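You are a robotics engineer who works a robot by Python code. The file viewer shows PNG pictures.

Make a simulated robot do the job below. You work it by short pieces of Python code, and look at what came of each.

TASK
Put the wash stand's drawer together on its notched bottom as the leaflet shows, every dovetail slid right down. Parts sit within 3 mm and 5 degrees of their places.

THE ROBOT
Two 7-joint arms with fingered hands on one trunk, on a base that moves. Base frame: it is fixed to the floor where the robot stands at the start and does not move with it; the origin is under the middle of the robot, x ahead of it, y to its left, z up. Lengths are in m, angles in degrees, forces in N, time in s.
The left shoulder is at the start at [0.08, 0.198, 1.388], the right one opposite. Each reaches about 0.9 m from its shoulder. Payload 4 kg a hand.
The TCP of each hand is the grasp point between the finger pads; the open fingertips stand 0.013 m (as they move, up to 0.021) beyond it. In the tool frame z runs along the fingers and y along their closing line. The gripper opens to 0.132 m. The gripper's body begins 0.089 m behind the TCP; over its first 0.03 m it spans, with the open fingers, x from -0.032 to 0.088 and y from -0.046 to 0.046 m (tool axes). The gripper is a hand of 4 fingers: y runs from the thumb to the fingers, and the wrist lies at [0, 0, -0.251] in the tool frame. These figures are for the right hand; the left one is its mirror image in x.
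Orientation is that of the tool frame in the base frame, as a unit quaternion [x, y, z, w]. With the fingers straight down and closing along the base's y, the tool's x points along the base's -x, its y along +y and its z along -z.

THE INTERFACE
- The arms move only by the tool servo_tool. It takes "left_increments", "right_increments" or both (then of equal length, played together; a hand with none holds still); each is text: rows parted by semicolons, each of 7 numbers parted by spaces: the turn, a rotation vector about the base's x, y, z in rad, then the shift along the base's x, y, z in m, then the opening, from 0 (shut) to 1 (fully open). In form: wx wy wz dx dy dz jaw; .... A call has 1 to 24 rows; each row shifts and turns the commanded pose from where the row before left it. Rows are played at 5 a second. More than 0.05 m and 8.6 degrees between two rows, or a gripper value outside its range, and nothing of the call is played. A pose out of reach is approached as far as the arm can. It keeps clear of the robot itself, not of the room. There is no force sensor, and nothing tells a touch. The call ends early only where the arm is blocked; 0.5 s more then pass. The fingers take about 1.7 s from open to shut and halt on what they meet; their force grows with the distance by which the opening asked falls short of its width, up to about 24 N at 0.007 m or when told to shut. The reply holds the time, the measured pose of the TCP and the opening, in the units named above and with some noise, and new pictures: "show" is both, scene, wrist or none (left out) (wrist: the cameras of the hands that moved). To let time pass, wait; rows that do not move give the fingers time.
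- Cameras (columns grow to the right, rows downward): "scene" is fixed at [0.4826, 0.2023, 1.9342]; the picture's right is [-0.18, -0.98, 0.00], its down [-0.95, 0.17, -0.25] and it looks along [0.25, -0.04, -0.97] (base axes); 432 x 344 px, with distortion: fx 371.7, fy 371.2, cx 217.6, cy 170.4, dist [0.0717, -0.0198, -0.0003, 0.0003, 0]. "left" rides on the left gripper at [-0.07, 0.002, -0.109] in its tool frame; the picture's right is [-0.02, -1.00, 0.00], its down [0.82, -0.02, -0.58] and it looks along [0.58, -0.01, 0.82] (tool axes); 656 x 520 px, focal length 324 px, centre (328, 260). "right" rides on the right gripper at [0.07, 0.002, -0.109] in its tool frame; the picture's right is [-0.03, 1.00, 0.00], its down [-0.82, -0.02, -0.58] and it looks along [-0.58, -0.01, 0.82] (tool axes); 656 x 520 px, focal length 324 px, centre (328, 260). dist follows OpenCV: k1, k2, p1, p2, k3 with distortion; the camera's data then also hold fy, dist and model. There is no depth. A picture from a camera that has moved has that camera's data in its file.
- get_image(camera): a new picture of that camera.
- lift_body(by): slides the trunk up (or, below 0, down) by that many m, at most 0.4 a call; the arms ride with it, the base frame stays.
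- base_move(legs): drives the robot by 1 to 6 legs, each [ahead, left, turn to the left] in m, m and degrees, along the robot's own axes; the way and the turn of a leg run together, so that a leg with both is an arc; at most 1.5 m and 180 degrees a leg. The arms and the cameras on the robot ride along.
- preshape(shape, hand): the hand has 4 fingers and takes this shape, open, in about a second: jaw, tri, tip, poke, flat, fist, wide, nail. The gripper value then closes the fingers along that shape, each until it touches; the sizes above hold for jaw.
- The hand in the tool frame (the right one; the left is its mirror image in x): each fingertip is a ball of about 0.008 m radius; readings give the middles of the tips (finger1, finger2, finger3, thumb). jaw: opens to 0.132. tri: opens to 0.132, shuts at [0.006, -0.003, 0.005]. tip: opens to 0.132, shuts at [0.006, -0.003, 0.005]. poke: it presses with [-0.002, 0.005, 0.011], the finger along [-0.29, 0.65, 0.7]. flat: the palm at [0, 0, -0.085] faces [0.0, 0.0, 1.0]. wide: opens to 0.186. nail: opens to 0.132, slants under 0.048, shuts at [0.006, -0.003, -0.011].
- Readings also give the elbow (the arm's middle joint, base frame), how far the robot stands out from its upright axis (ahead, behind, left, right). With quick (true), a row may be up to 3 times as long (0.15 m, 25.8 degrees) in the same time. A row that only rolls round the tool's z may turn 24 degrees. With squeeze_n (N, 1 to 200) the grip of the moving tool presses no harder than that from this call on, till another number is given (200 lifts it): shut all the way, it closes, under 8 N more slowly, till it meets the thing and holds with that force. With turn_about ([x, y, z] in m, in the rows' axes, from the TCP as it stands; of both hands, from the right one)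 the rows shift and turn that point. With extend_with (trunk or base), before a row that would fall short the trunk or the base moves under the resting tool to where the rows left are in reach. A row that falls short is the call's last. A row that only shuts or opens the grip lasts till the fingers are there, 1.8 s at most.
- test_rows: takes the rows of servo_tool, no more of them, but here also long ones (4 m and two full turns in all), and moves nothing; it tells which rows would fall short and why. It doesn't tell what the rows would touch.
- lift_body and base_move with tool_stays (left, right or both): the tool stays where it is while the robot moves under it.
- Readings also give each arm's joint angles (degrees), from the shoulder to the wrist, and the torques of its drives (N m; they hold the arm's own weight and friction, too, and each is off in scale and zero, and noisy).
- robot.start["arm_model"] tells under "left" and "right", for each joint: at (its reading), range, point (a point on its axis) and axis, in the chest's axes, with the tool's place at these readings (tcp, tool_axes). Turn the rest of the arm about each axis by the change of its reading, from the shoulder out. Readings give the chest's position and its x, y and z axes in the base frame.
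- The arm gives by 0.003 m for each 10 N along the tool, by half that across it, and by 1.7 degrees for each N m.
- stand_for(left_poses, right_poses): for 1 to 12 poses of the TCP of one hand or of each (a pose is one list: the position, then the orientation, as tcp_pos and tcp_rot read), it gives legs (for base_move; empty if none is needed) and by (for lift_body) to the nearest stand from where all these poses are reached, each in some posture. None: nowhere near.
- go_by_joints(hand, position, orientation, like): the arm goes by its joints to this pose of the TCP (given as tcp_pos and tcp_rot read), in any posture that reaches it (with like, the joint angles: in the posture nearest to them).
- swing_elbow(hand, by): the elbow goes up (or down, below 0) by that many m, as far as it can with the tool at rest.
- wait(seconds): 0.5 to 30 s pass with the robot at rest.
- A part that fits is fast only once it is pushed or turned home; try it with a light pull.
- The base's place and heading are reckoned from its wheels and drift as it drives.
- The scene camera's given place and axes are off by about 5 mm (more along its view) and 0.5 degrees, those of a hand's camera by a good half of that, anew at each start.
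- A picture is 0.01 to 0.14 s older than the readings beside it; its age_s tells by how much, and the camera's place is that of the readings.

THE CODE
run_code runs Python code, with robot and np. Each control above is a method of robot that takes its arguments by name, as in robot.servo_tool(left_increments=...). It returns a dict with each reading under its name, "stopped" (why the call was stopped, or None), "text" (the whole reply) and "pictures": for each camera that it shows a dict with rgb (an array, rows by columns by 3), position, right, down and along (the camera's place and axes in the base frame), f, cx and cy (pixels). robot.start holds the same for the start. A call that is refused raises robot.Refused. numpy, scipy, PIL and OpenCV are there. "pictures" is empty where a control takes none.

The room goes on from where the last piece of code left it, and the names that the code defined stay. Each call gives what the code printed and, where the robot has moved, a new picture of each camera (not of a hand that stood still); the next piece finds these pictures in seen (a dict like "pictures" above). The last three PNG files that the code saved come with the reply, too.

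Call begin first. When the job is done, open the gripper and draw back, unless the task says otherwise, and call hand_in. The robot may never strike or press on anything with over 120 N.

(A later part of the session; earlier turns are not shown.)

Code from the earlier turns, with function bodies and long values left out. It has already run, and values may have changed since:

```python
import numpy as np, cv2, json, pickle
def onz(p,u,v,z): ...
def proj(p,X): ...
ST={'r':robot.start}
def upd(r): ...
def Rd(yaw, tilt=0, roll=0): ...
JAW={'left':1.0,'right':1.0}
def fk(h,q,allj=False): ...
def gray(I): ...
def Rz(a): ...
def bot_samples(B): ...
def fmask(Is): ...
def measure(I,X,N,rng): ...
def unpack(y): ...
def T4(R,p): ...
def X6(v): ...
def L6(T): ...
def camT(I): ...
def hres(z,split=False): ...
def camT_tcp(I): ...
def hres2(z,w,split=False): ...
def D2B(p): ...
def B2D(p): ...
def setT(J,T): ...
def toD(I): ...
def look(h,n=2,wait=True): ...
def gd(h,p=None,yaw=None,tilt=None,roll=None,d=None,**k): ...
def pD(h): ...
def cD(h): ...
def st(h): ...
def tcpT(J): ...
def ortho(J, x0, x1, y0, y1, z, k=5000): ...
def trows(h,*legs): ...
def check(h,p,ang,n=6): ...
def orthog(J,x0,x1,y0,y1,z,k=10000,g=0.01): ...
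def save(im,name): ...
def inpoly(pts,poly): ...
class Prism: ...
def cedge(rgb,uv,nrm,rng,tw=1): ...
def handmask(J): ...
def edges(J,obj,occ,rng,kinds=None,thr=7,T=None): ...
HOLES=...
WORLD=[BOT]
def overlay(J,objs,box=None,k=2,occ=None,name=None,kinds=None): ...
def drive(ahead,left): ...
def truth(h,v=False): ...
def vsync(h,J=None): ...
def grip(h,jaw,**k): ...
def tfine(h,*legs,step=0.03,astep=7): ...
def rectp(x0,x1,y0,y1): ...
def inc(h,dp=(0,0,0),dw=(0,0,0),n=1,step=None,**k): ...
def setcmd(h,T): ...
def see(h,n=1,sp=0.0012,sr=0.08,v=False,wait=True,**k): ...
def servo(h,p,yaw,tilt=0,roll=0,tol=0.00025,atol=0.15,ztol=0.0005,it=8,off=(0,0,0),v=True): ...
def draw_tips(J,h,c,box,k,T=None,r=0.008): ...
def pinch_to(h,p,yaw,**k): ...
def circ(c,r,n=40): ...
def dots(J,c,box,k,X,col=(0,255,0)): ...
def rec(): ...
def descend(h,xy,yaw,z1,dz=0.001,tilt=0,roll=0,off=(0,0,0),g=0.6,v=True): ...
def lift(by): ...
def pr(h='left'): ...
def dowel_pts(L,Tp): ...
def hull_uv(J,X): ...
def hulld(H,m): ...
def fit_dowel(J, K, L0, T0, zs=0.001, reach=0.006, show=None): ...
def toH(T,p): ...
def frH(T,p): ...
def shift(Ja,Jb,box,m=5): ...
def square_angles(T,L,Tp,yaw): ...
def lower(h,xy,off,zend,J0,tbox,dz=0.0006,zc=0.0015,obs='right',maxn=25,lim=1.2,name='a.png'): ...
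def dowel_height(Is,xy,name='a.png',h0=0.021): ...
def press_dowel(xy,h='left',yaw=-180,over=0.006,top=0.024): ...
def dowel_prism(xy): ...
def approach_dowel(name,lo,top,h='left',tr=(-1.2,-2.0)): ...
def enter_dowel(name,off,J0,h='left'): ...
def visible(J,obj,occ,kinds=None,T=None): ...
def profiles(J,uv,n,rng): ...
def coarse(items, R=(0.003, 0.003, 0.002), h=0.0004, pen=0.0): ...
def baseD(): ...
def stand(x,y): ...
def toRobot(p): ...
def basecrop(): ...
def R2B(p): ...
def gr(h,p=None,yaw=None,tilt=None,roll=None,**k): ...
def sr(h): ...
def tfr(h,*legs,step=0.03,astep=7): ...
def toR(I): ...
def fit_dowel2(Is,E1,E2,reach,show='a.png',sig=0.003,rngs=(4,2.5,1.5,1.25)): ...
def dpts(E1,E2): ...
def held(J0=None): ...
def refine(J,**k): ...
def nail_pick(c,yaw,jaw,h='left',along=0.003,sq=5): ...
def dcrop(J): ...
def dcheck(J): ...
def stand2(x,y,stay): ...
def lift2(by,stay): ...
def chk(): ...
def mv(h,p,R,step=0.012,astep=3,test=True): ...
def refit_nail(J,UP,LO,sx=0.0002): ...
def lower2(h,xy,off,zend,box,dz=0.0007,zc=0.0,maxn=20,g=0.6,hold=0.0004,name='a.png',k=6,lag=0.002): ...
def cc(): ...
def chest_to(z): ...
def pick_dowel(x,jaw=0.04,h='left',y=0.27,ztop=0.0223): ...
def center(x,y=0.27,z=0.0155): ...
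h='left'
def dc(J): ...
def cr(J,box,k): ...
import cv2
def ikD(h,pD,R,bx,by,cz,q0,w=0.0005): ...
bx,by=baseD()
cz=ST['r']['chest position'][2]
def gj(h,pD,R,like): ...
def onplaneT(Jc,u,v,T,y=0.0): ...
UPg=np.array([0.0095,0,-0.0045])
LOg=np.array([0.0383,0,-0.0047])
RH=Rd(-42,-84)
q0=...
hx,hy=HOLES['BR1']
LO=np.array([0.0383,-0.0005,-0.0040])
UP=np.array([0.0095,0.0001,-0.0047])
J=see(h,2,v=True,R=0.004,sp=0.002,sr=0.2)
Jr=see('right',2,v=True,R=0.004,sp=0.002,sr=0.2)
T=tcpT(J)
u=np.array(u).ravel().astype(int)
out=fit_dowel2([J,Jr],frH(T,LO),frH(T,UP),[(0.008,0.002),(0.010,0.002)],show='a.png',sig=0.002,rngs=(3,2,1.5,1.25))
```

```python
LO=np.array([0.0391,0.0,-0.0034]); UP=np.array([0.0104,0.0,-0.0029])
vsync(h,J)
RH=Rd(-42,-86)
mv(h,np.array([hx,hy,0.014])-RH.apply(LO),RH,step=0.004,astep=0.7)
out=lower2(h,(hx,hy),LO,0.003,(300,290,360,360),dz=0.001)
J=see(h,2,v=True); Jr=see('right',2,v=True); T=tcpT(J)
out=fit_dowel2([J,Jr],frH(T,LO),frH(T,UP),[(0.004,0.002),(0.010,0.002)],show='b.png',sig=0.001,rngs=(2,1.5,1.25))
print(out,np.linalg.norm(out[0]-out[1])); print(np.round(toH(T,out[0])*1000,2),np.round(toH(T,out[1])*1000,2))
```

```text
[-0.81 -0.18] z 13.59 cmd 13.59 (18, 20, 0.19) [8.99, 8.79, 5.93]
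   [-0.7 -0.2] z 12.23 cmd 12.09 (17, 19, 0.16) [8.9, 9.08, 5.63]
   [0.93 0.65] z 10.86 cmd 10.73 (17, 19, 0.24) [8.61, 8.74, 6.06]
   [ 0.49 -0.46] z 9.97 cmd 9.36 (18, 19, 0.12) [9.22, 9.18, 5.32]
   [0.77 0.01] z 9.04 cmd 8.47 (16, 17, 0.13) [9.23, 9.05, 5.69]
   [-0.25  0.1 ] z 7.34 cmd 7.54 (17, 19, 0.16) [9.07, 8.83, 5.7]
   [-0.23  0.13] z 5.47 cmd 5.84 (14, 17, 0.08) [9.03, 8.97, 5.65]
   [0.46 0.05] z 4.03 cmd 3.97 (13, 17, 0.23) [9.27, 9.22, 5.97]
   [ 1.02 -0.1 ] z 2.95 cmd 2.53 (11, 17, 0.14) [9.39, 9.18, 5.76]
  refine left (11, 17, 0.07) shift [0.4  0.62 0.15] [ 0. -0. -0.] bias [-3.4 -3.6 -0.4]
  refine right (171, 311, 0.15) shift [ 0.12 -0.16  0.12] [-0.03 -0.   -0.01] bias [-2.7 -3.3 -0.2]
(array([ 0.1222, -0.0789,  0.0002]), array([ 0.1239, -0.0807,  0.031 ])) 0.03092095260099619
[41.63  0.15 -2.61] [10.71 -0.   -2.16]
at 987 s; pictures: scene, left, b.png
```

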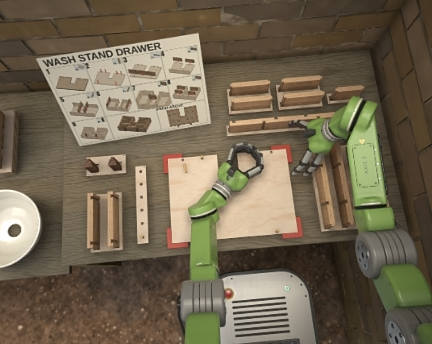

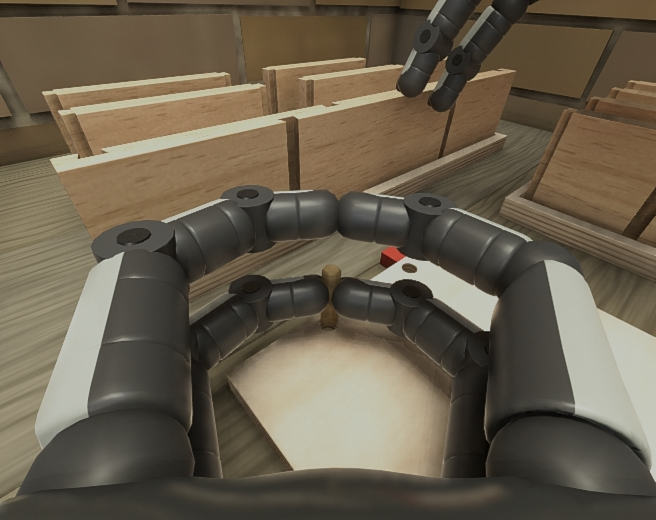

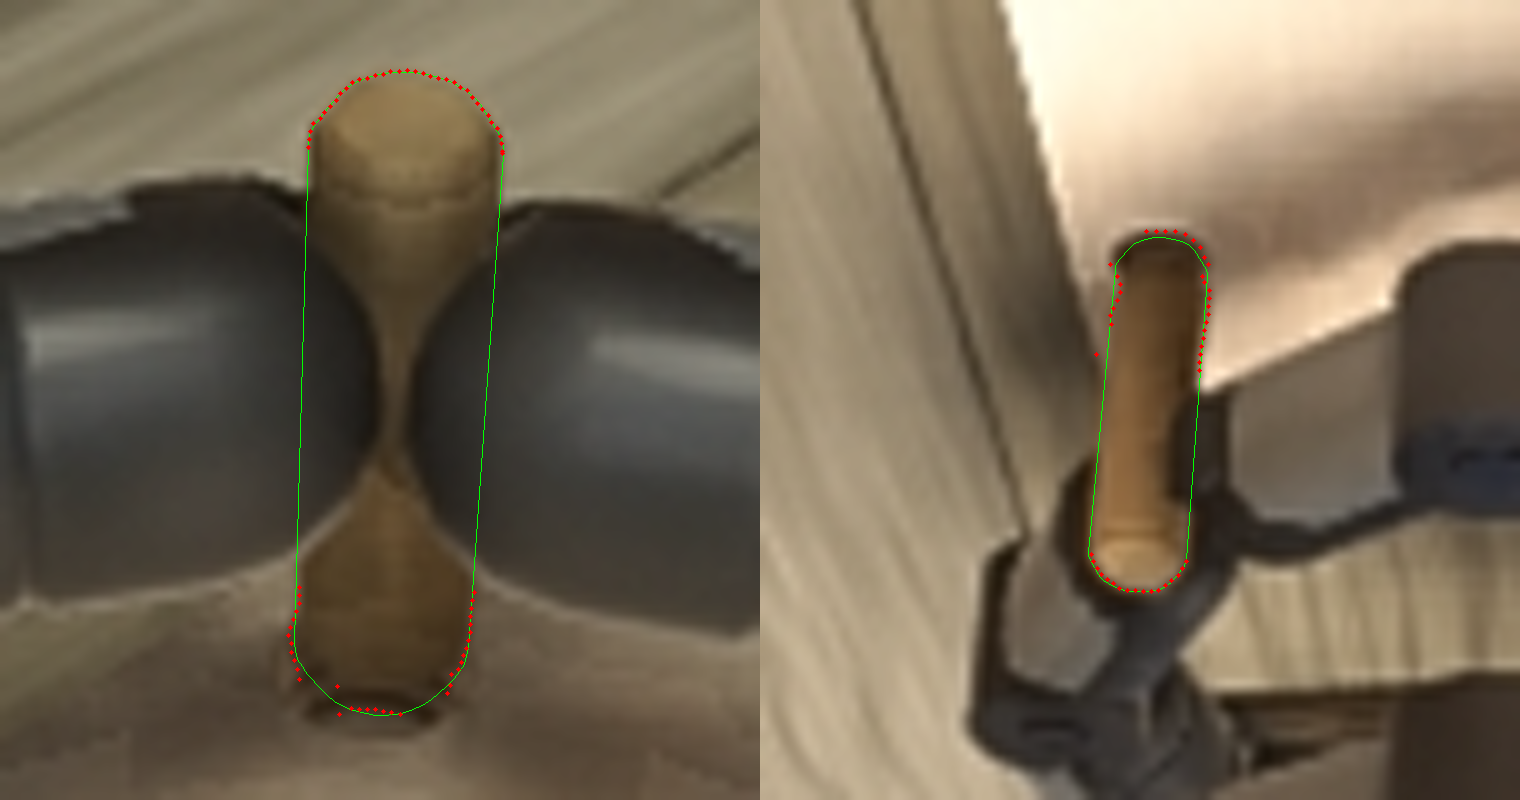

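```python
def two(k=5):
    J=see(h,1); Jr=see('right',1,wait=False)
    u=np.array(proj(Jr,np.array([hx,hy,0.013]))).ravel().astype(int)
    return J,Jr,np.vstack([cr(J,(310,260,350,340),k),cr(Jr,(u[0]-20,u[1]-28,u[0]+20,u[1]+28),k)])
ims=[]
for i in range(4):
    inc(h,(0,0,-0.001),n=1)
    J,Jr,im=two(); ims.append(im); print(np.round((frH(tcpT(J),LO)-[hx,hy,0])*1000,2),np.round(ST['r']['left_joint torques'][1:4],1))
save(np.hstack(ims),'a.png')
```

```text
[-0.36  0.07  1.61] [9.5 8.9 5.9]
[-0.23 -0.02  0.44] [9.4 9.1 5.9]
[ 0.06  0.01 -1.06] [9.2 8.8 5.7]
[ 0.89 -0.02 -1.73] [10.   8.6  5.4]
at 991 s; pictures: scene, left, a.png
```

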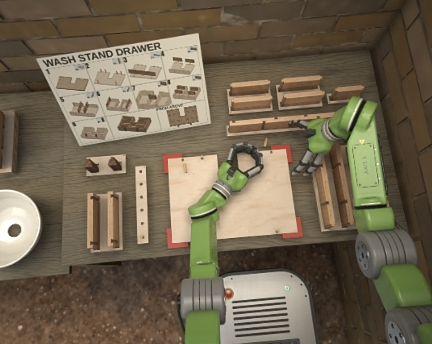

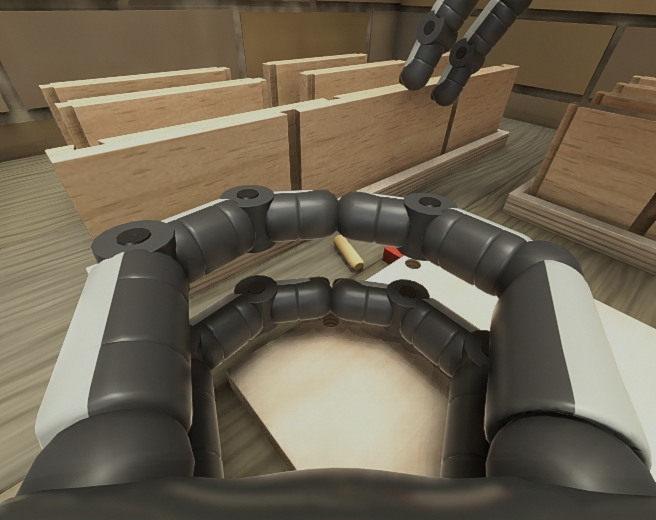

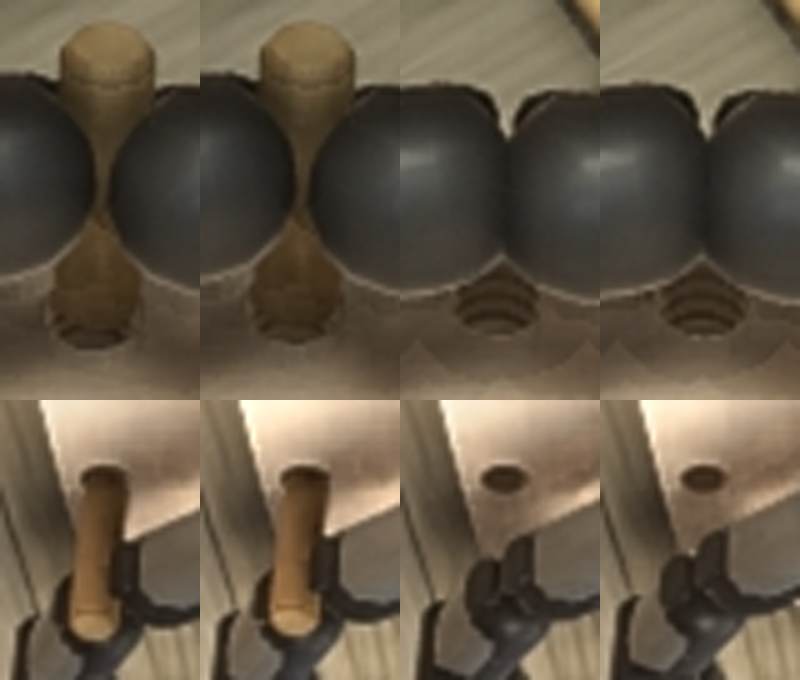

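```python
Jl0,Jr0=J,Jr
print(onz(J,337,239,-0.008),onz(J,360,267,-0.008))
inc(h,(0,0,0.10),step=0.012)
Jr=see('right',2,v=True)
save(orthog(Jr,0.10,0.22,-0.20,-0.02,-0.008,k=4000),'a.png') if False else None
save(cr(Jr,(220,170,360,300),6),'a.png')
```

```text
[ 0.1732 -0.1304 -0.008 ] [ 0.1448 -0.1219 -0.008 ]
  refine right (311, 311, 0.12) shift [-0.01 -0.42  0.47] [-0.02 -0.02 -0.03] bias [-2.6 -3.4 -0.2]
at 994 s; pictures: scene, left, a.png
```

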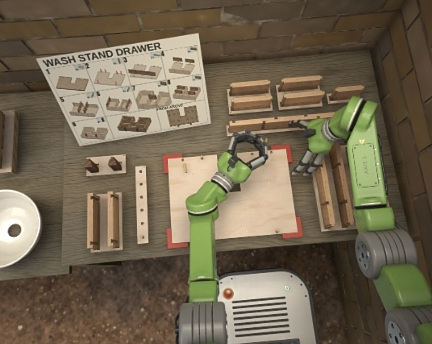

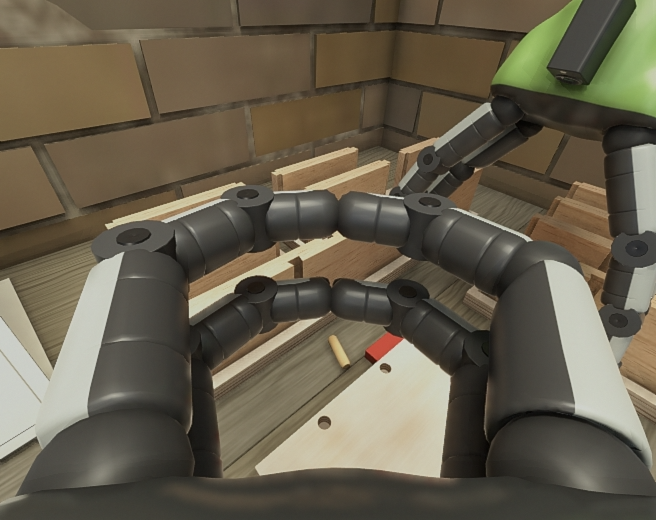

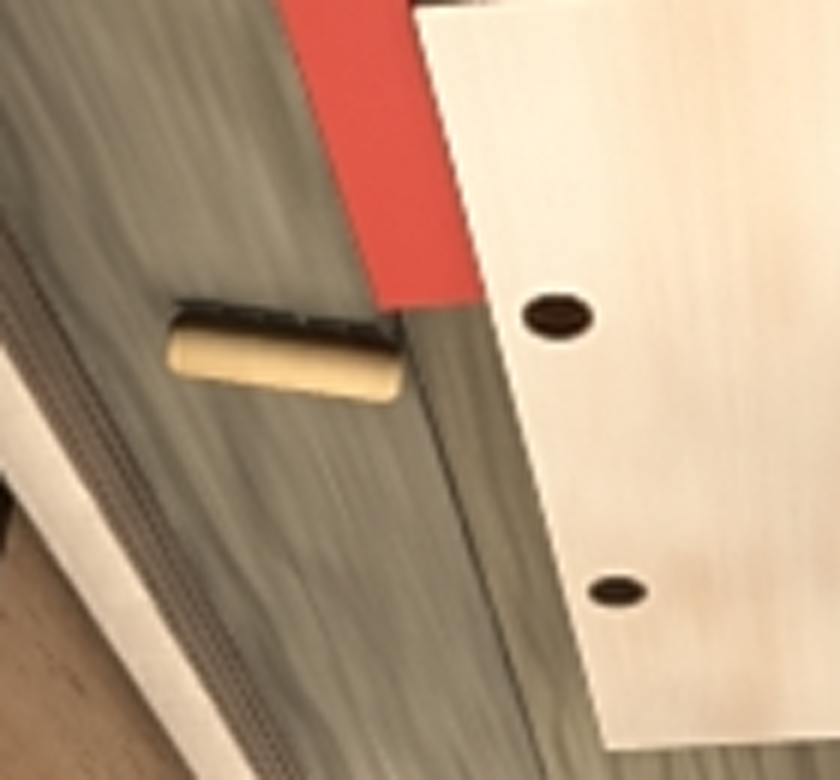

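```python
grip(h,0.14)
mv(h,np.array([0.09,-0.04,0.15]),Rd(-25,-84),step=0.015,astep=3); st(h)
bx,by=baseD(); cz=ST['r']['chest position'][2]
Rt=Rd(-20,0); pt=np.array([-0.02,0.10,0.14])
qt,e,pts=ikD('left',pt,Rt,bx,by,cz,np.array([0,-20,70,50,45,-125,120.]),w=0.002); print(np.round(qt),e)
q0=np.array(ST['r']['left_joint angles']); c=np.array([bx,by,cz-0.8308])
for s in np.linspace(0,1,6):
    o=fk('left',q0+(qt-q0)*s,True); print(np.round(o[0]+c,3),np.round(o[1][:,2],2),np.round(o[2][5]+c,3))
```

```text
left t=996.6 D=[ 93.3 -37.  150.2] ang=[-25.1 -84.   -0.5] err=[3.3 3.  0.2] w=18.2 q=[-7.0, -52.7, 79.9, 42.7, -60.3, 26.2, 132.8] el=[-0.41  0.1   0.31]
[   1.  -33.   84.   56.   52. -138.  121.] 1.3259109312825685e-06
[ 0.091 -0.043  0.152] [ 0.9  -0.42 -0.1 ] [-0.136  0.064  0.177]
[0.139 0.06  0.143] [ 0.96 -0.03 -0.29] [-0.101  0.067  0.215]
[0.128 0.12  0.112] [ 0.8   0.19 -0.57] [-0.072  0.073  0.256]
[0.084 0.125 0.091] [ 0.53  0.17 -0.83] [-0.049  0.081  0.3  ]
[0.027 0.104 0.101] [ 0.23  0.06 -0.97] [-0.031  0.09   0.345]
[-0.02  0.1   0.14] [ 0.  0. -1.] [-0.02   0.1    0.391]
at 997 s; pictures: scene, left
```

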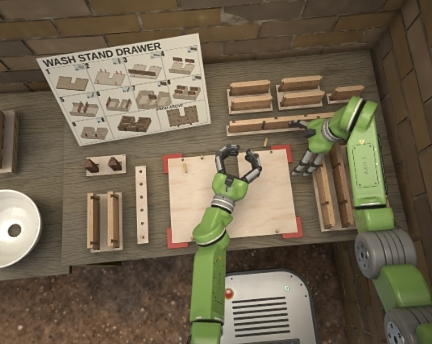

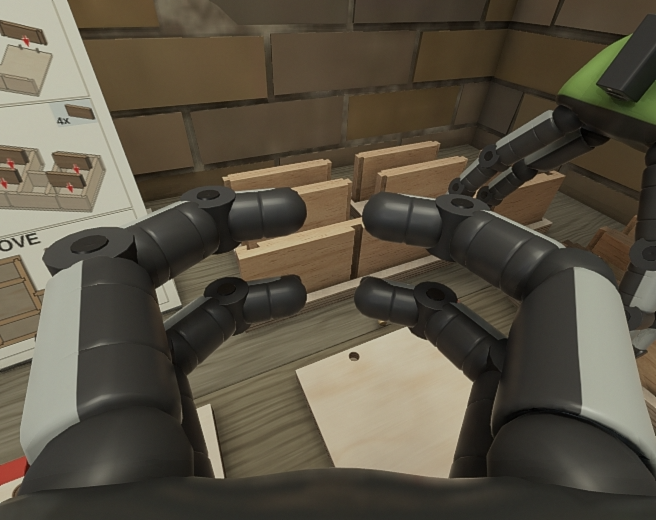

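```python
pt=np.array([-0.02,0.10,0.135]); qt,e,pts=ikD('left',pt,Rt,bx,by,cz,qt,w=0.002)
gj(h,pt,Rt,qt); st(h)
gd('right',(0.09,-0.19,0.125),85,-10,0,step=0.015,astep=4)
gd('right',(0.08,-0.15,0.11),0,0,0,step=0.015,astep=6)
upd(robot.preshape(shape='poke',hand='right'))
print(ST['r']['right_fingertips'],ST['r']['right_width'],JAW)
Jr=see('right',2,v=True,R=0.005,sp=0.002,sr=0.2); st('right')
```

```text
left t=1000.3 D=[-18.5  99.3 136.7] ang=[-19.8  -0.1  -0. ] err=[0. 0. 0.] w=18.2 q=[0.1, -36.1, 89.3, 53.7, 51.0, -135.8, 120.7] el=[-0.33  0.1   0.33]
[[0.0181, 0.01, -0.0311], [-0.0177, 0.0079, -0.0297], [-0.0183, -0.0102, -0.0297], [0.0007, 0.0028, 0.0053]] 0.0 {'left': 0.14, 'right': 1.0}
  refine right (124, 138, 0.06) shift [0.17 1.12 0.83] [ 0.1  -0.13 -0.05] bias [-2.5 -2.5  0.5]
right t=1007.6 D=[  82.9 -149.9  110.8] ang=[ 0.7  0.  -0. ] err=[2.9 0.1 0.8] w=0.0 q=[-17.4, 9.9, 40.5, 57.8, 127.4, 138.3, 54.6] el=[-0.21 -0.24  0.3 ]
at 1008 s; pictures: scene, right, left
```

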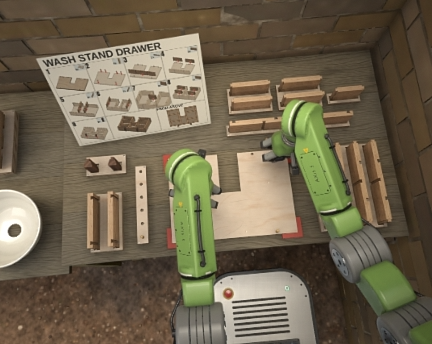

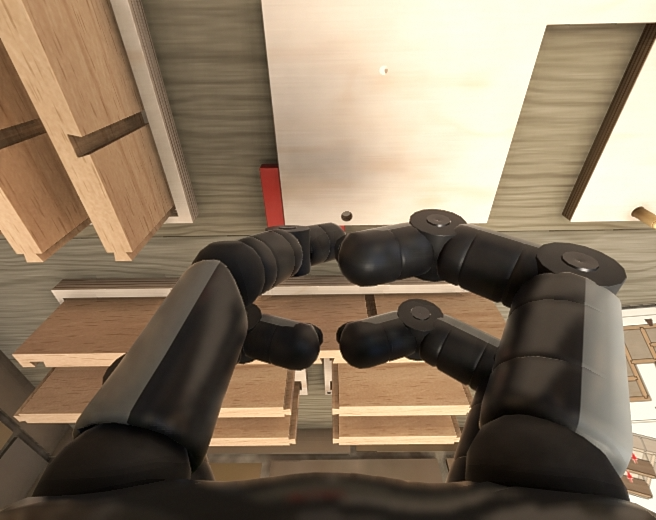

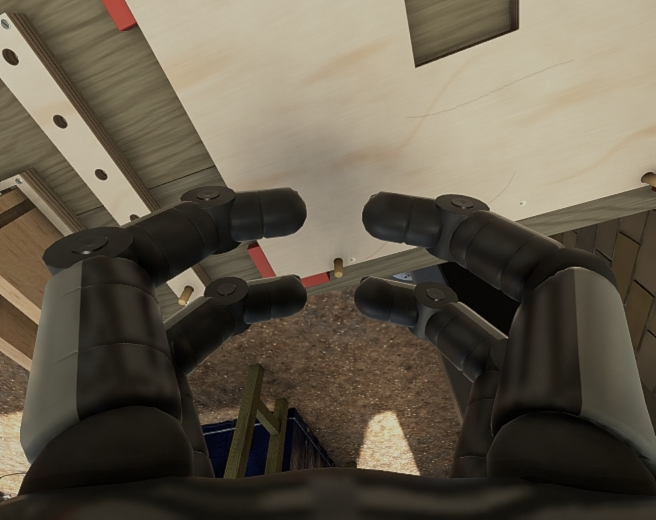

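```python
upd(robot.preshape(shape='jaw',hand='left')); JAW['left']=1.0
gd('left',(0.0,0.10,0.12),-130,0,0,step=0.02,astep=8)
gd('left',(0.07,0.08,0.10),-235,-15,0,step=0.02,astep=8); st('left')
Jl=see('left',2,v=True,R=0.005,sp=0.002,sr=0.2)
vsync('right',Jr)
TIP=np.array([0.0007,0.0028,0.0053]); RP=Rd(0,-10)
mv('right',np.array([0.160,-0.147,0.04])-RP.apply(TIP),RP,step=0.012,astep=3)
Jr=see('right',2,v=True); Jl=see('left',2,v=True)
print(frH(tcpT(Jr),TIP))
u=np.array(proj(Jl,np.array([0.159,-0.126,-0.008]))).ravel().astype(int); print(u)
save(cr(Jl,(u[0]-60,u[1]-50,u[0]+60,u[1]+70),6),'a.png')
```

```text
left t=1014.8 D=[68.  81.5 99. ] ang=[-235.4  -15.1   -0.2] err=[-2.   1.5 -1. ] w=132.1 q=[-8.6, 11.5, 38.6, 53.4, 50.1, -150.1, -79.1] el=[-0.2   0.07  0.31]
  refine left (183, 183, 0.04) shift [ 1.58 -0.66  0.01] [ 0.06 -0.02 -0.03] bias [-2.1 -4.2 -0.4]
  refine right (67, 67, 0.13) shift [-1.36 -0.83  0.19] [-0.    0.01  0.02] bias [-2.7 -2.6  0.5]
  refine left (178, 178, 0.05) shift [ 0.36 -0.14 -0.  ] [ 0.04 -0.01 -0.01] bias [-2.1 -4.2 -0.4]
[ 0.1592 -0.1471  0.0389]
[280 433]
at 1019 s; pictures: scene, right, left, a.png
```

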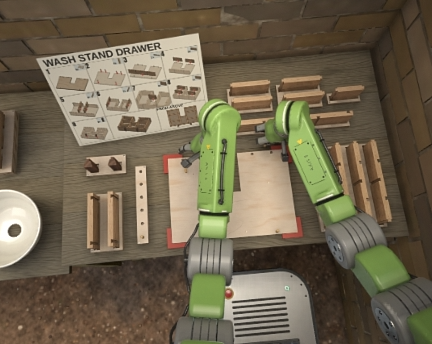

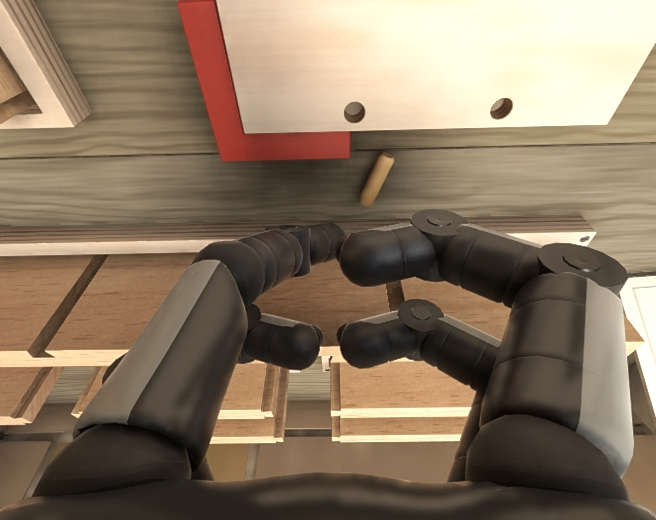

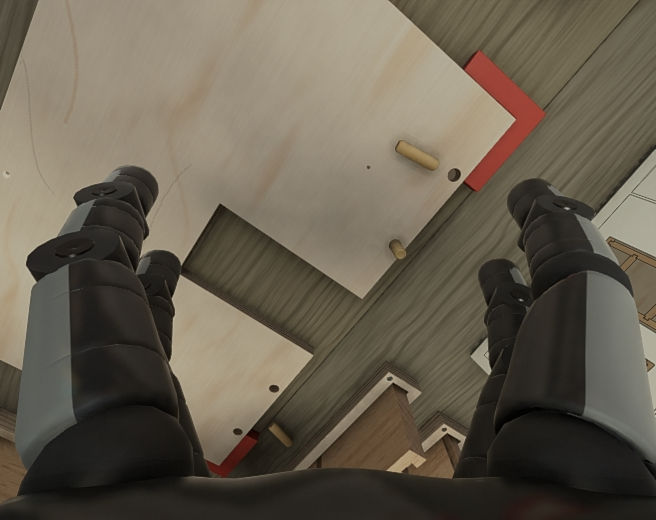

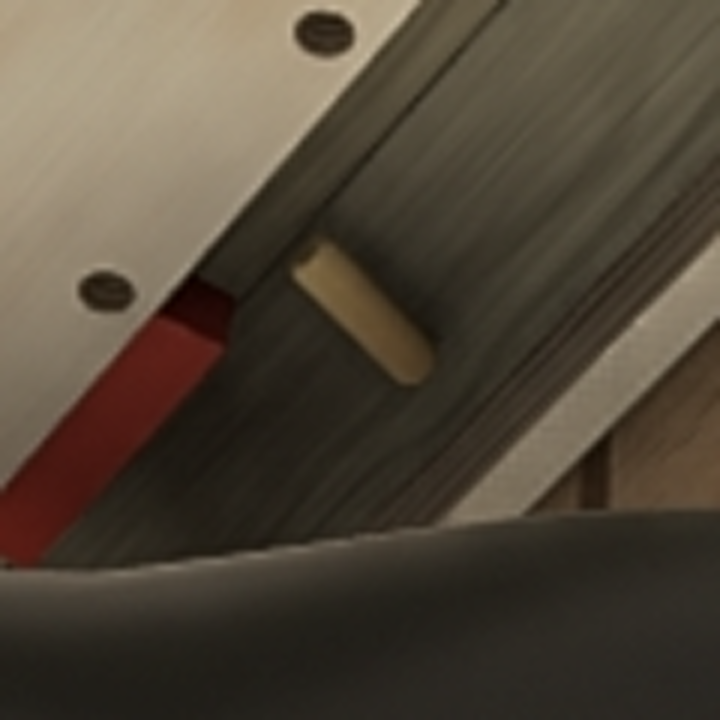

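```python
print('dowel',onz(Jr,388,155,-0.008),onz(Jr,366,203,-0.008))
print('stand foot',onz(Jr,380,216,-0.012),onz(Jr,580,214,-0.012),'top',onz(Jr,596,232,0.003),'jig',onz(Jr,350,157,-0.002))
gd('left',(0.07,0.08,0.10),-240,-32,0,step=0.02,astep=5)
vsync('right',Jr)
mv('right',np.array([0.161,-0.147,0.004])-RP.apply(TIP),RP,step=0.008)
Jr=see('right',1,v=True); p=frH(tcpT(Jr),TIP); print(p)
inc('right',(0.161-p[0],0,-0.0022-p[2]),n=3)
Jr=see('right',1,v=True); p=frH(tcpT(Jr),TIP); print(p)
def lv(c=(0.159,-0.10,-0.008),k=4,w=70):
    Jl=see('left',1); u=np.array(proj(Jl,np.array(c))).ravel().astype(int)
    return Jl,cr(Jl,(max(u[0]-w,0),u[1]-w,max(u[0]-w,0)+2*w,u[1]+w),k)
Jl,im0=lv()
inc('right',(0,0.022,0),step=0.002)
Jl,im1=lv()
save(np.hstack([im0,im1]),'a.png')
```

```text
dowel [ 0.1461 -0.121  -0.008 ] [ 0.1738 -0.1299 -0.008 ]
stand foot [ 0.186  -0.1208 -0.012 ] [ 0.1875 -0.006  -0.012 ] top [ 0.1882 -0.0052  0.003 ] jig [ 0.1435 -0.1396 -0.002 ]
  refine right (61, 61, 0.11) shift [-0.56  0.08  0.2 ] [ 0.03 -0.   -0.05] bias [-2.8 -2.6  0.5]
[ 0.1612 -0.1474  0.0048]
  refine right (61, 61, 0.14) shift [ 0.13 -0.95  0.2 ] [ 0.01 -0.   -0.02] bias [-2.7 -2.8  0.6]
[ 0.1615 -0.1466 -0.0005]
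at 1027 s; pictures: scene, right, left, a.png
```

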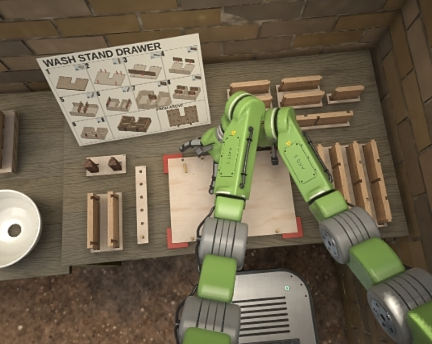

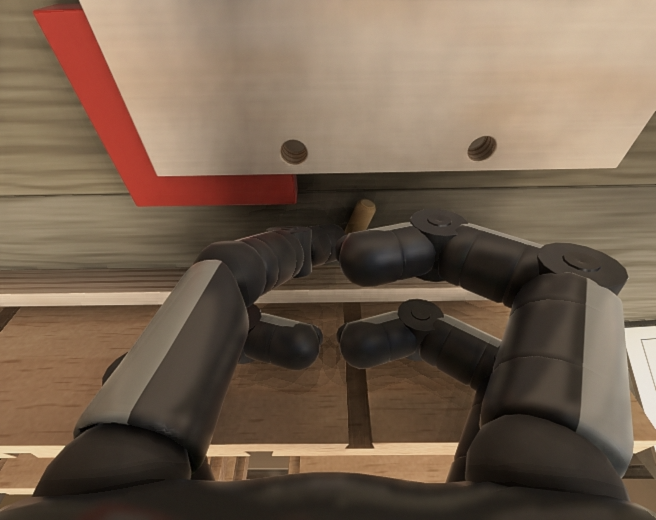

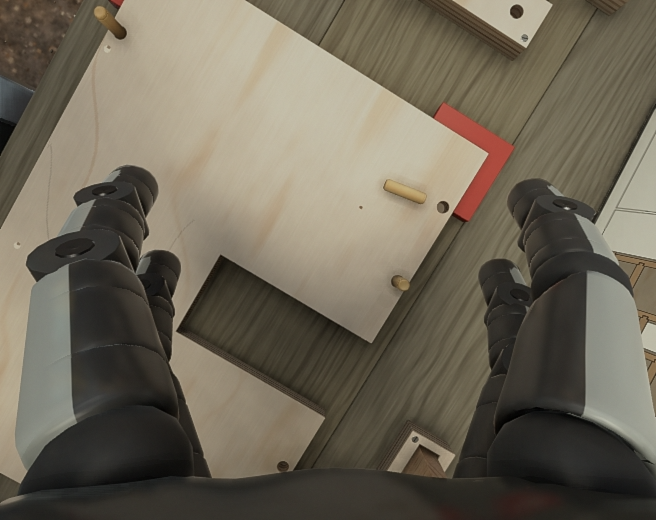

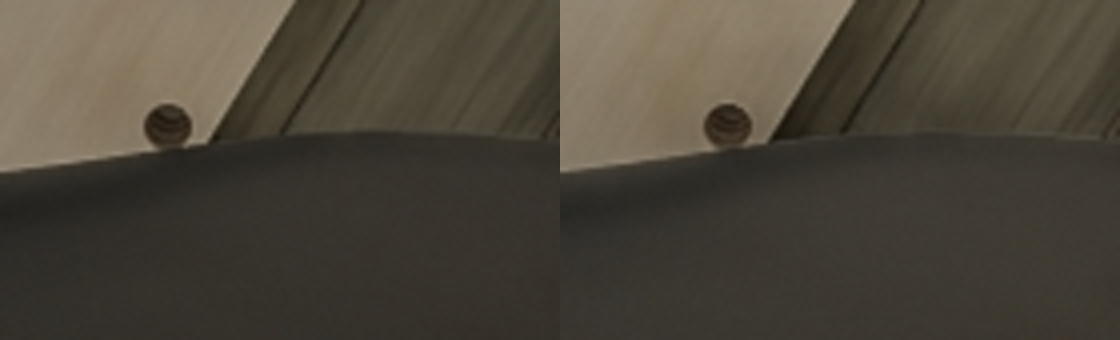

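```python
gd('left',(0.07,0.12,0.10),-245,18,0,step=0.02,astep=5); st('left')
Jl,im0=lv()
Jr=see('right',1,v=True); p=frH(tcpT(Jr),TIP); print(p)
save(im0,'a.png')
```

```text
left t=1029.6 D=[ 68.1 120.8  97.5] ang=[-245.1   17.9    0. ] err=[-1.9  0.8 -2.5] w=132.1 q=[12.3, -1.2, 37.8, 72.2, 66.0, -131.2, -115.0] el=[-0.26  0.13  0.27]
  refine right (67, 67, 0.1) shift [ 1.01 -0.49 -0.41] [ 0.02  0.01 -0.04] bias [-2.6 -2.8  0.5]
[ 0.162  -0.1242  0.0001]
at 1031 s; pictures: scene, left, a.png
```

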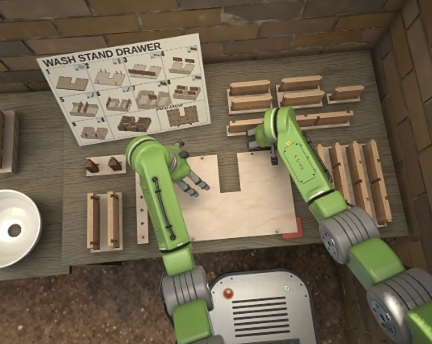

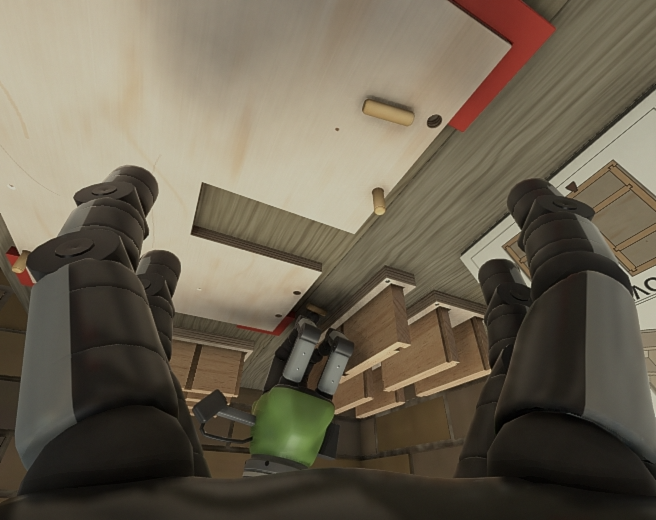

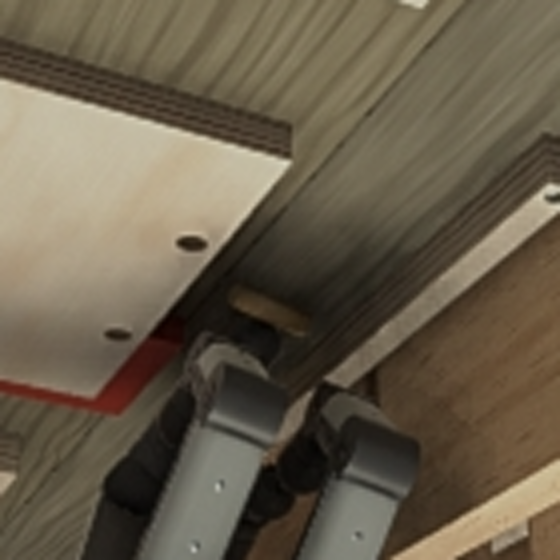

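```python
def lv(c=(0.159,-0.08,-0.008),k=5,w=60):
    Jl=see('left',1); u=np.array(proj(Jl,np.array(c))).ravel().astype(int)
    box=(max(u[0]-w,0),u[1]-w,max(u[0]-w,0)+2*w,u[1]+w)
    im=cr(Jl,box,k).copy()
    for x in (0.14,0.15,0.16,0.17,0.18):
        for y in np.arange(-0.13,0.10,0.01):
            uv=(np.array(proj(Jl,np.array([x,y,-0.008]))).ravel()+0.5-box[:2])*k
            big=abs(round(y*100))%5==0
            cv2.circle(im,(int(uv[0]),int(uv[1])),2 if big else 1,(255,0,0) if x==0.16 else (0,255,255),-1)
    return Jl,im
Jl,im0=lv()
inc('right',(0.0,-0.004,0),n=2); inc('right',(0.007,0,-0.0028),n=3)
Jr=see('right',1); print(frH(tcpT(Jr),TIP))
inc('right',(0,0.022,0),step=0.002)
Jr=see('right',1); print(frH(tcpT(Jr),TIP))
Jl,im1=lv()
save(np.hstack([im0,im1]),'a.png')
```

```text
[ 0.1679 -0.127  -0.0002]
[ 0.1694 -0.107  -0.0001]
at 1037 s; pictures: scene, right, a.png
```

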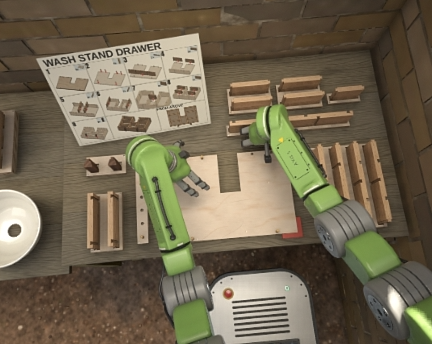

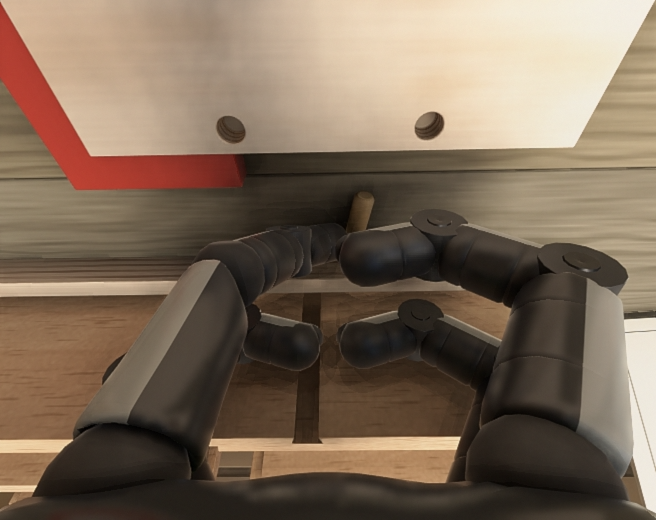

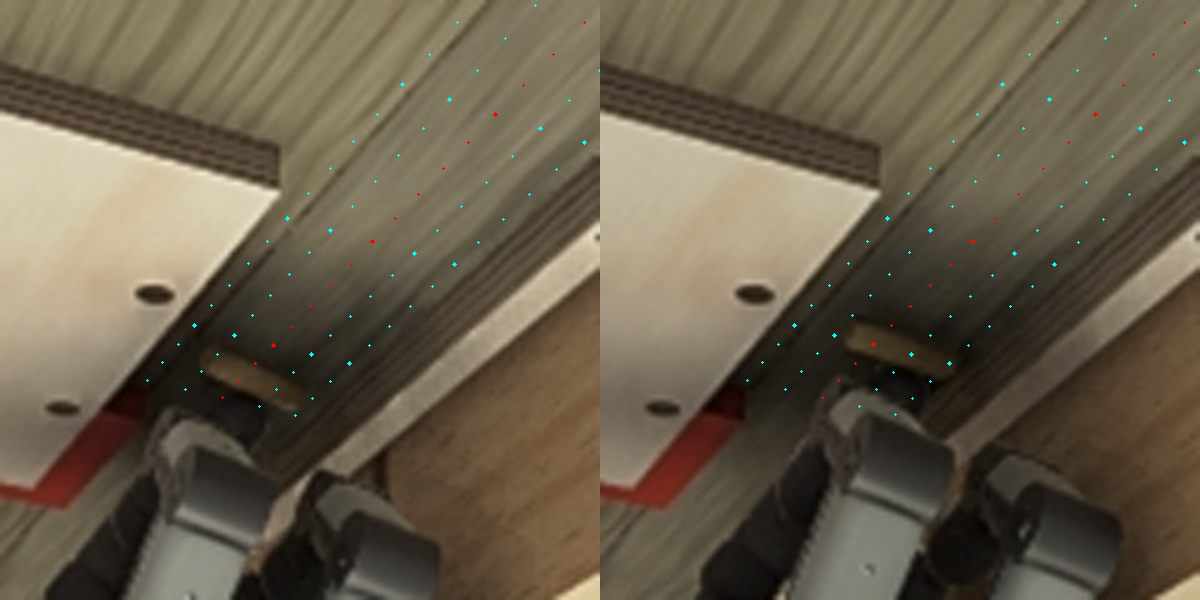

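```python
print(ST['r']['right_fingertips'],ST['r']['right_joint torques']); st('right')
for i in range(3):
    inc('right',(0,0,0.002),n=2); Jr=see('right',1)
    print(np.round(frH(tcpT(Jr),TIP),4),ST['r']['right_fingertips'][3],np.round(ST['r']['right_joint torques'][1:4],1))
Jl=see('left',2); 
save(cr(Jl,(260,270,380,420),6),'a.png')
```

```text
[[0.0183, 0.011, -0.0328], [-0.0177, 0.0106, -0.0337], [-0.0185, -0.0107, -0.0326], [0.0005, 0.0013, 0.0049]] [-1.34, 12.42, 10.58, 3.74, 0.66, 0.27, 0.01]
right t=1037.2 D=[ 172.  -106.4    4.1] ang=[  0.6 -10.2   0.1] err=[4.5 3.4 4.5] w=0.0 q=[-20.3, 35.1, 10.2, 37.7, 150.7, 87.2, 85.6] el=[-0.15 -0.21  0.33]
[ 0.1699 -0.106  -0.0002] [0.0004, 0.0005, 0.0049] [14.  12.4  3.9]
[ 0.1689 -0.1054  0.0001] [0.0005, -0.0011, 0.0054] [15.7 13.9  4.4]
[ 0.1686 -0.1058  0.0002] [0.0009, -0.0016, 0.006] [17.8 15.3  5.7]
at 1041 s; pictures: scene, a.png
```

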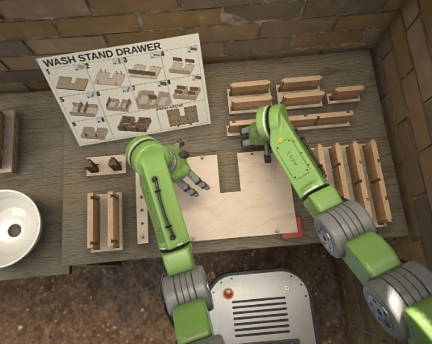

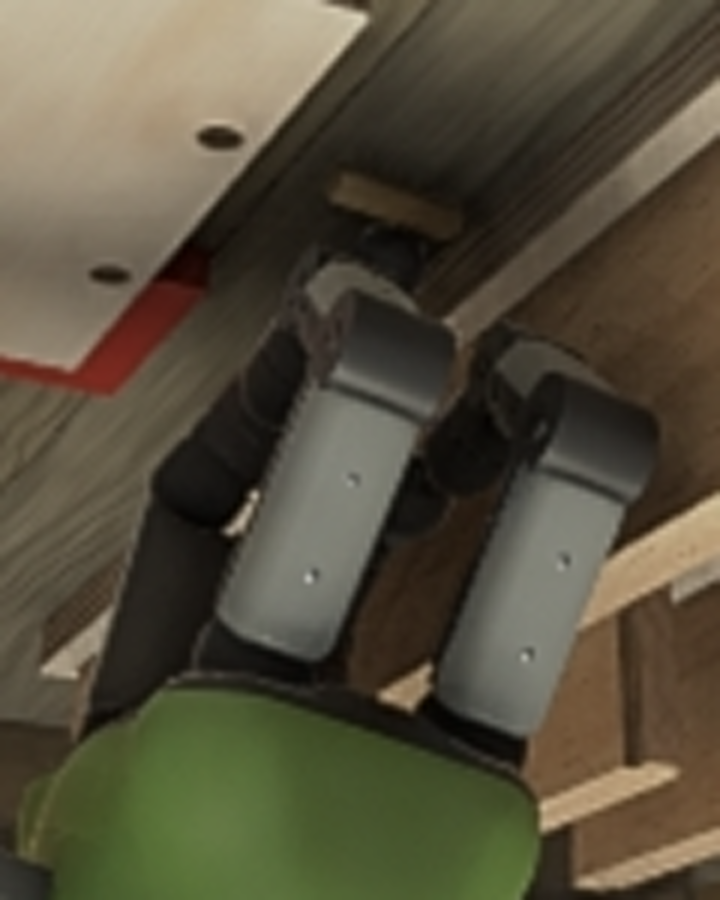

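```python
inc('right',(0,0,0.0025),n=2); Jr=see('right',1); print(np.round(frH(tcpT(Jr),TIP),4),ST['r']['right_fingertips'][3],np.round(ST['r']['right_joint torques'][1:4],1))
ims=[]
for i in range(2):
    p=frH(tcpT(Jr),TIP)
    inc('right',(0.1685-p[0],0.025,0),step=0.0025)
    Jr=see('right',1); print(np.round(frH(tcpT(Jr),TIP),4),np.round(ST['r']['right_joint torques'][1:4],1))
    Jl,im=lv((0.16,-0.05,-0.008)); ims.append(im)
save(np.hstack(ims),'a.png')
```

```text
[ 0.1685 -0.106   0.0029] [0.0003, 0.0001, 0.0061] [17.9 16.5  5.8]
[ 0.1678 -0.0796  0.0033] [17.5 16.4  5.7]
[ 0.1699 -0.0561  0.0036] [19.5 16.1  5.6]
at 1050 s; pictures: scene, right, a.png
```

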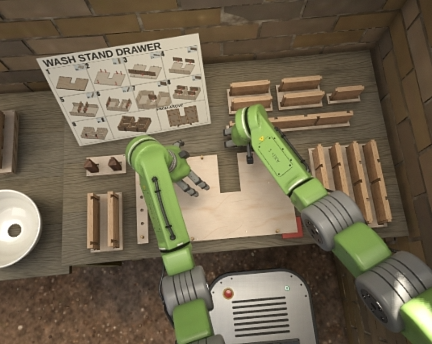

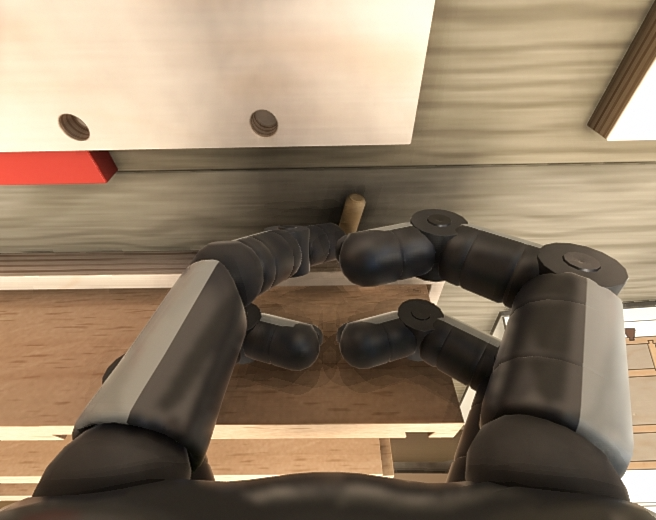

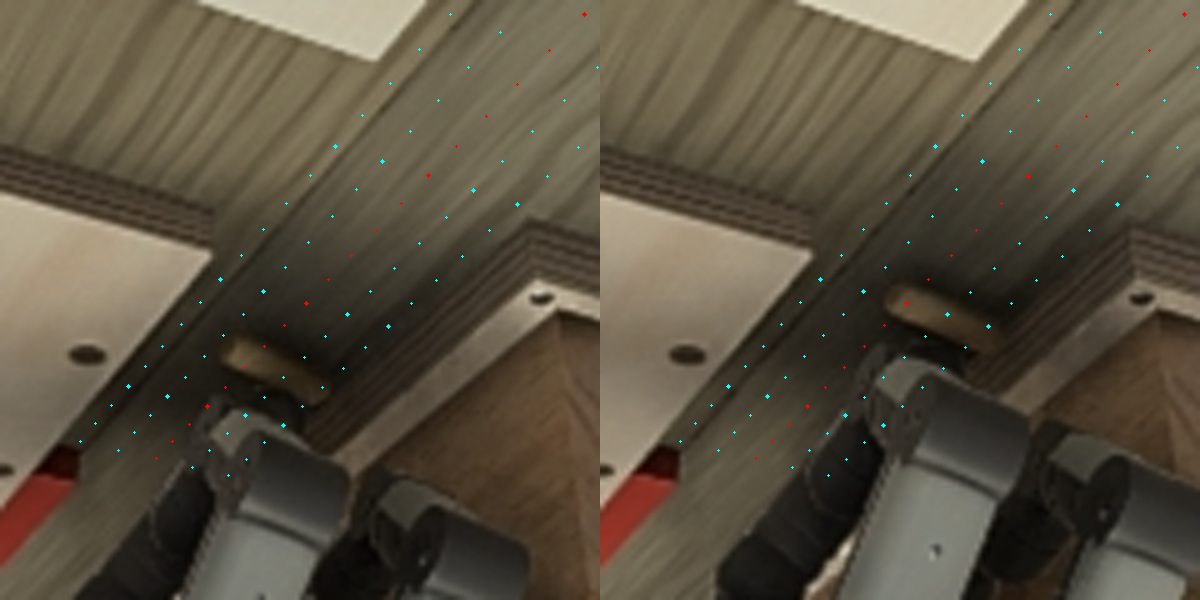

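```python
inc('right',(0,-0.012,0),step=0.004); inc('right',(0,0,0.02),step=0.008)
gd('left',(0.07,0.19,0.11),-245,12,0,step=0.02,astep=5)
stand2(-0.41,0.02,'both'); st('left'); st('right')
Jr=see('right',1,v=True,R=0.007,sp=0.003,sr=0.3); Jl=see('left',1,v=True,R=0.007,sp=0.003,sr=0.3)
print(np.round(frH(tcpT(Jr),TIP),4))
Jl,im=lv((0.16,-0.03,-0.008)); save(im,'a.png')
```

```text
base [-0.4092  0.0194] None
left t=1057.0 D=[ 66.6 190.3 109.4] ang=[-245.    12.1    0.3] err=[0. 0. 0.] w=132.1 q=[2.3, -14.8, 47.5, 79.9, 63.5, -137.1, -102.1] el=[-0.25  0.22  0.27]
right t=1057.0 D=[169.9 -68.6  30. ] ang=[  0.7 -10.    0.1] err=[0. 0. 0.] w=0.0 q=[-12.8, 9.4, 27.4, 60.2, 144.4, 105.5, 69.4] el=[-0.17 -0.14  0.27]
  refine right (72, 72, 0.13) shift [ 0.69  0.16 -0.08] [-0.01 -0.    0.08] bias [-1.6 -3.   0.3]
  refine left (225, 225, 0.12) shift [0.96 0.49 0.85] [ 0.   -0.02 -0.02] bias [-0.7 -2.8  0.1]
[ 0.1684 -0.0691  0.0246]
at 1059 s; pictures: scene, right, left, a.png
```

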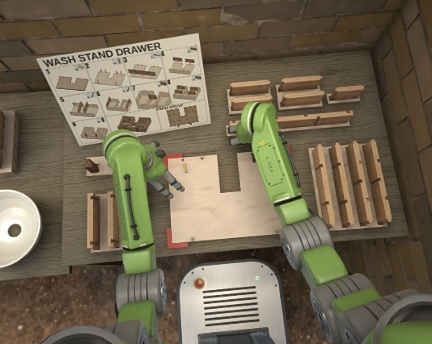

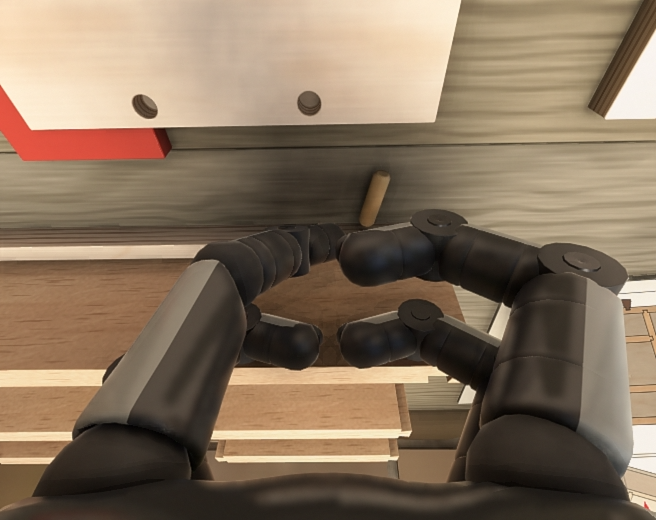

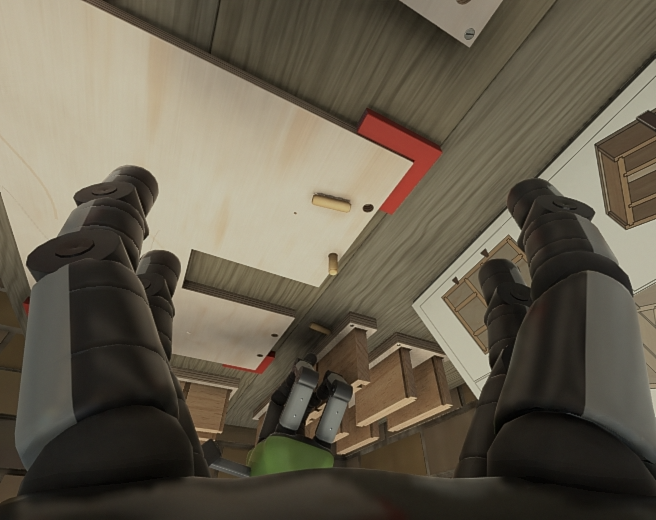

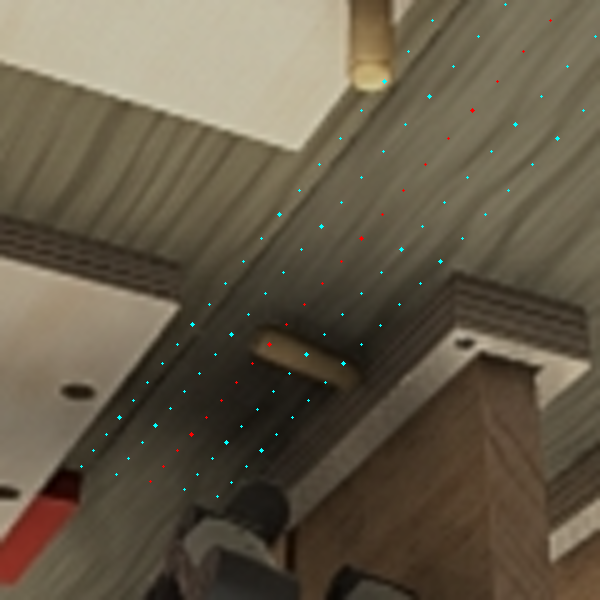

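```python
print('leaflet corner',onz(Jl,412,303,-0.012),'foot',onz(Jl,640,73,-0.012))
print('dowel',onz(Jr,382,174,-0.008),onz(Jr,366,225,-0.008))
vsync('right',Jr)
mv('right',np.array([0.1725,-0.066,0.008])-RP.apply(TIP),RP,step=0.006)
Jr=see('right',1); p=frH(tcpT(Jr),TIP); inc('right',(0.1725-p[0],0,0.0025-p[2]),n=3)
Jr=see('right',1); print(np.round(frH(tcpT(Jr),TIP),4),np.round(ST['r']['right_joint torques'][1:4],1))
ims=[]
for i in range(2):
    p=frH(tcpT(Jr),TIP)
    inc('right',(0.172-p[0],0.032,0),step=0.0025)
    Jr=see('right',1); print(np.round(frH(tcpT(Jr),TIP),4),np.round(ST['r']['right_joint torques'][1:4],1))
    Jl,im=lv((0.17,0.0,-0.008)); ims.append(im)
save(np.hstack(ims),'a.png')
```

```text
leaflet corner [ 0.243   0.0378 -0.012 ] foot [ 0.2196  0.2876 -0.012 ]
dowel [ 0.1566 -0.0476 -0.008 ] [ 0.1861 -0.0528 -0.008 ]
[ 0.173  -0.0647  0.0027] [13.9 15.2  5.9]
[ 0.1723 -0.033   0.0025] [14.3 15.4  6.2]
[0.1719 0.0003 0.0018] [14.4 15.5  5.8]
at 1070 s; pictures: scene, right, a.png
```

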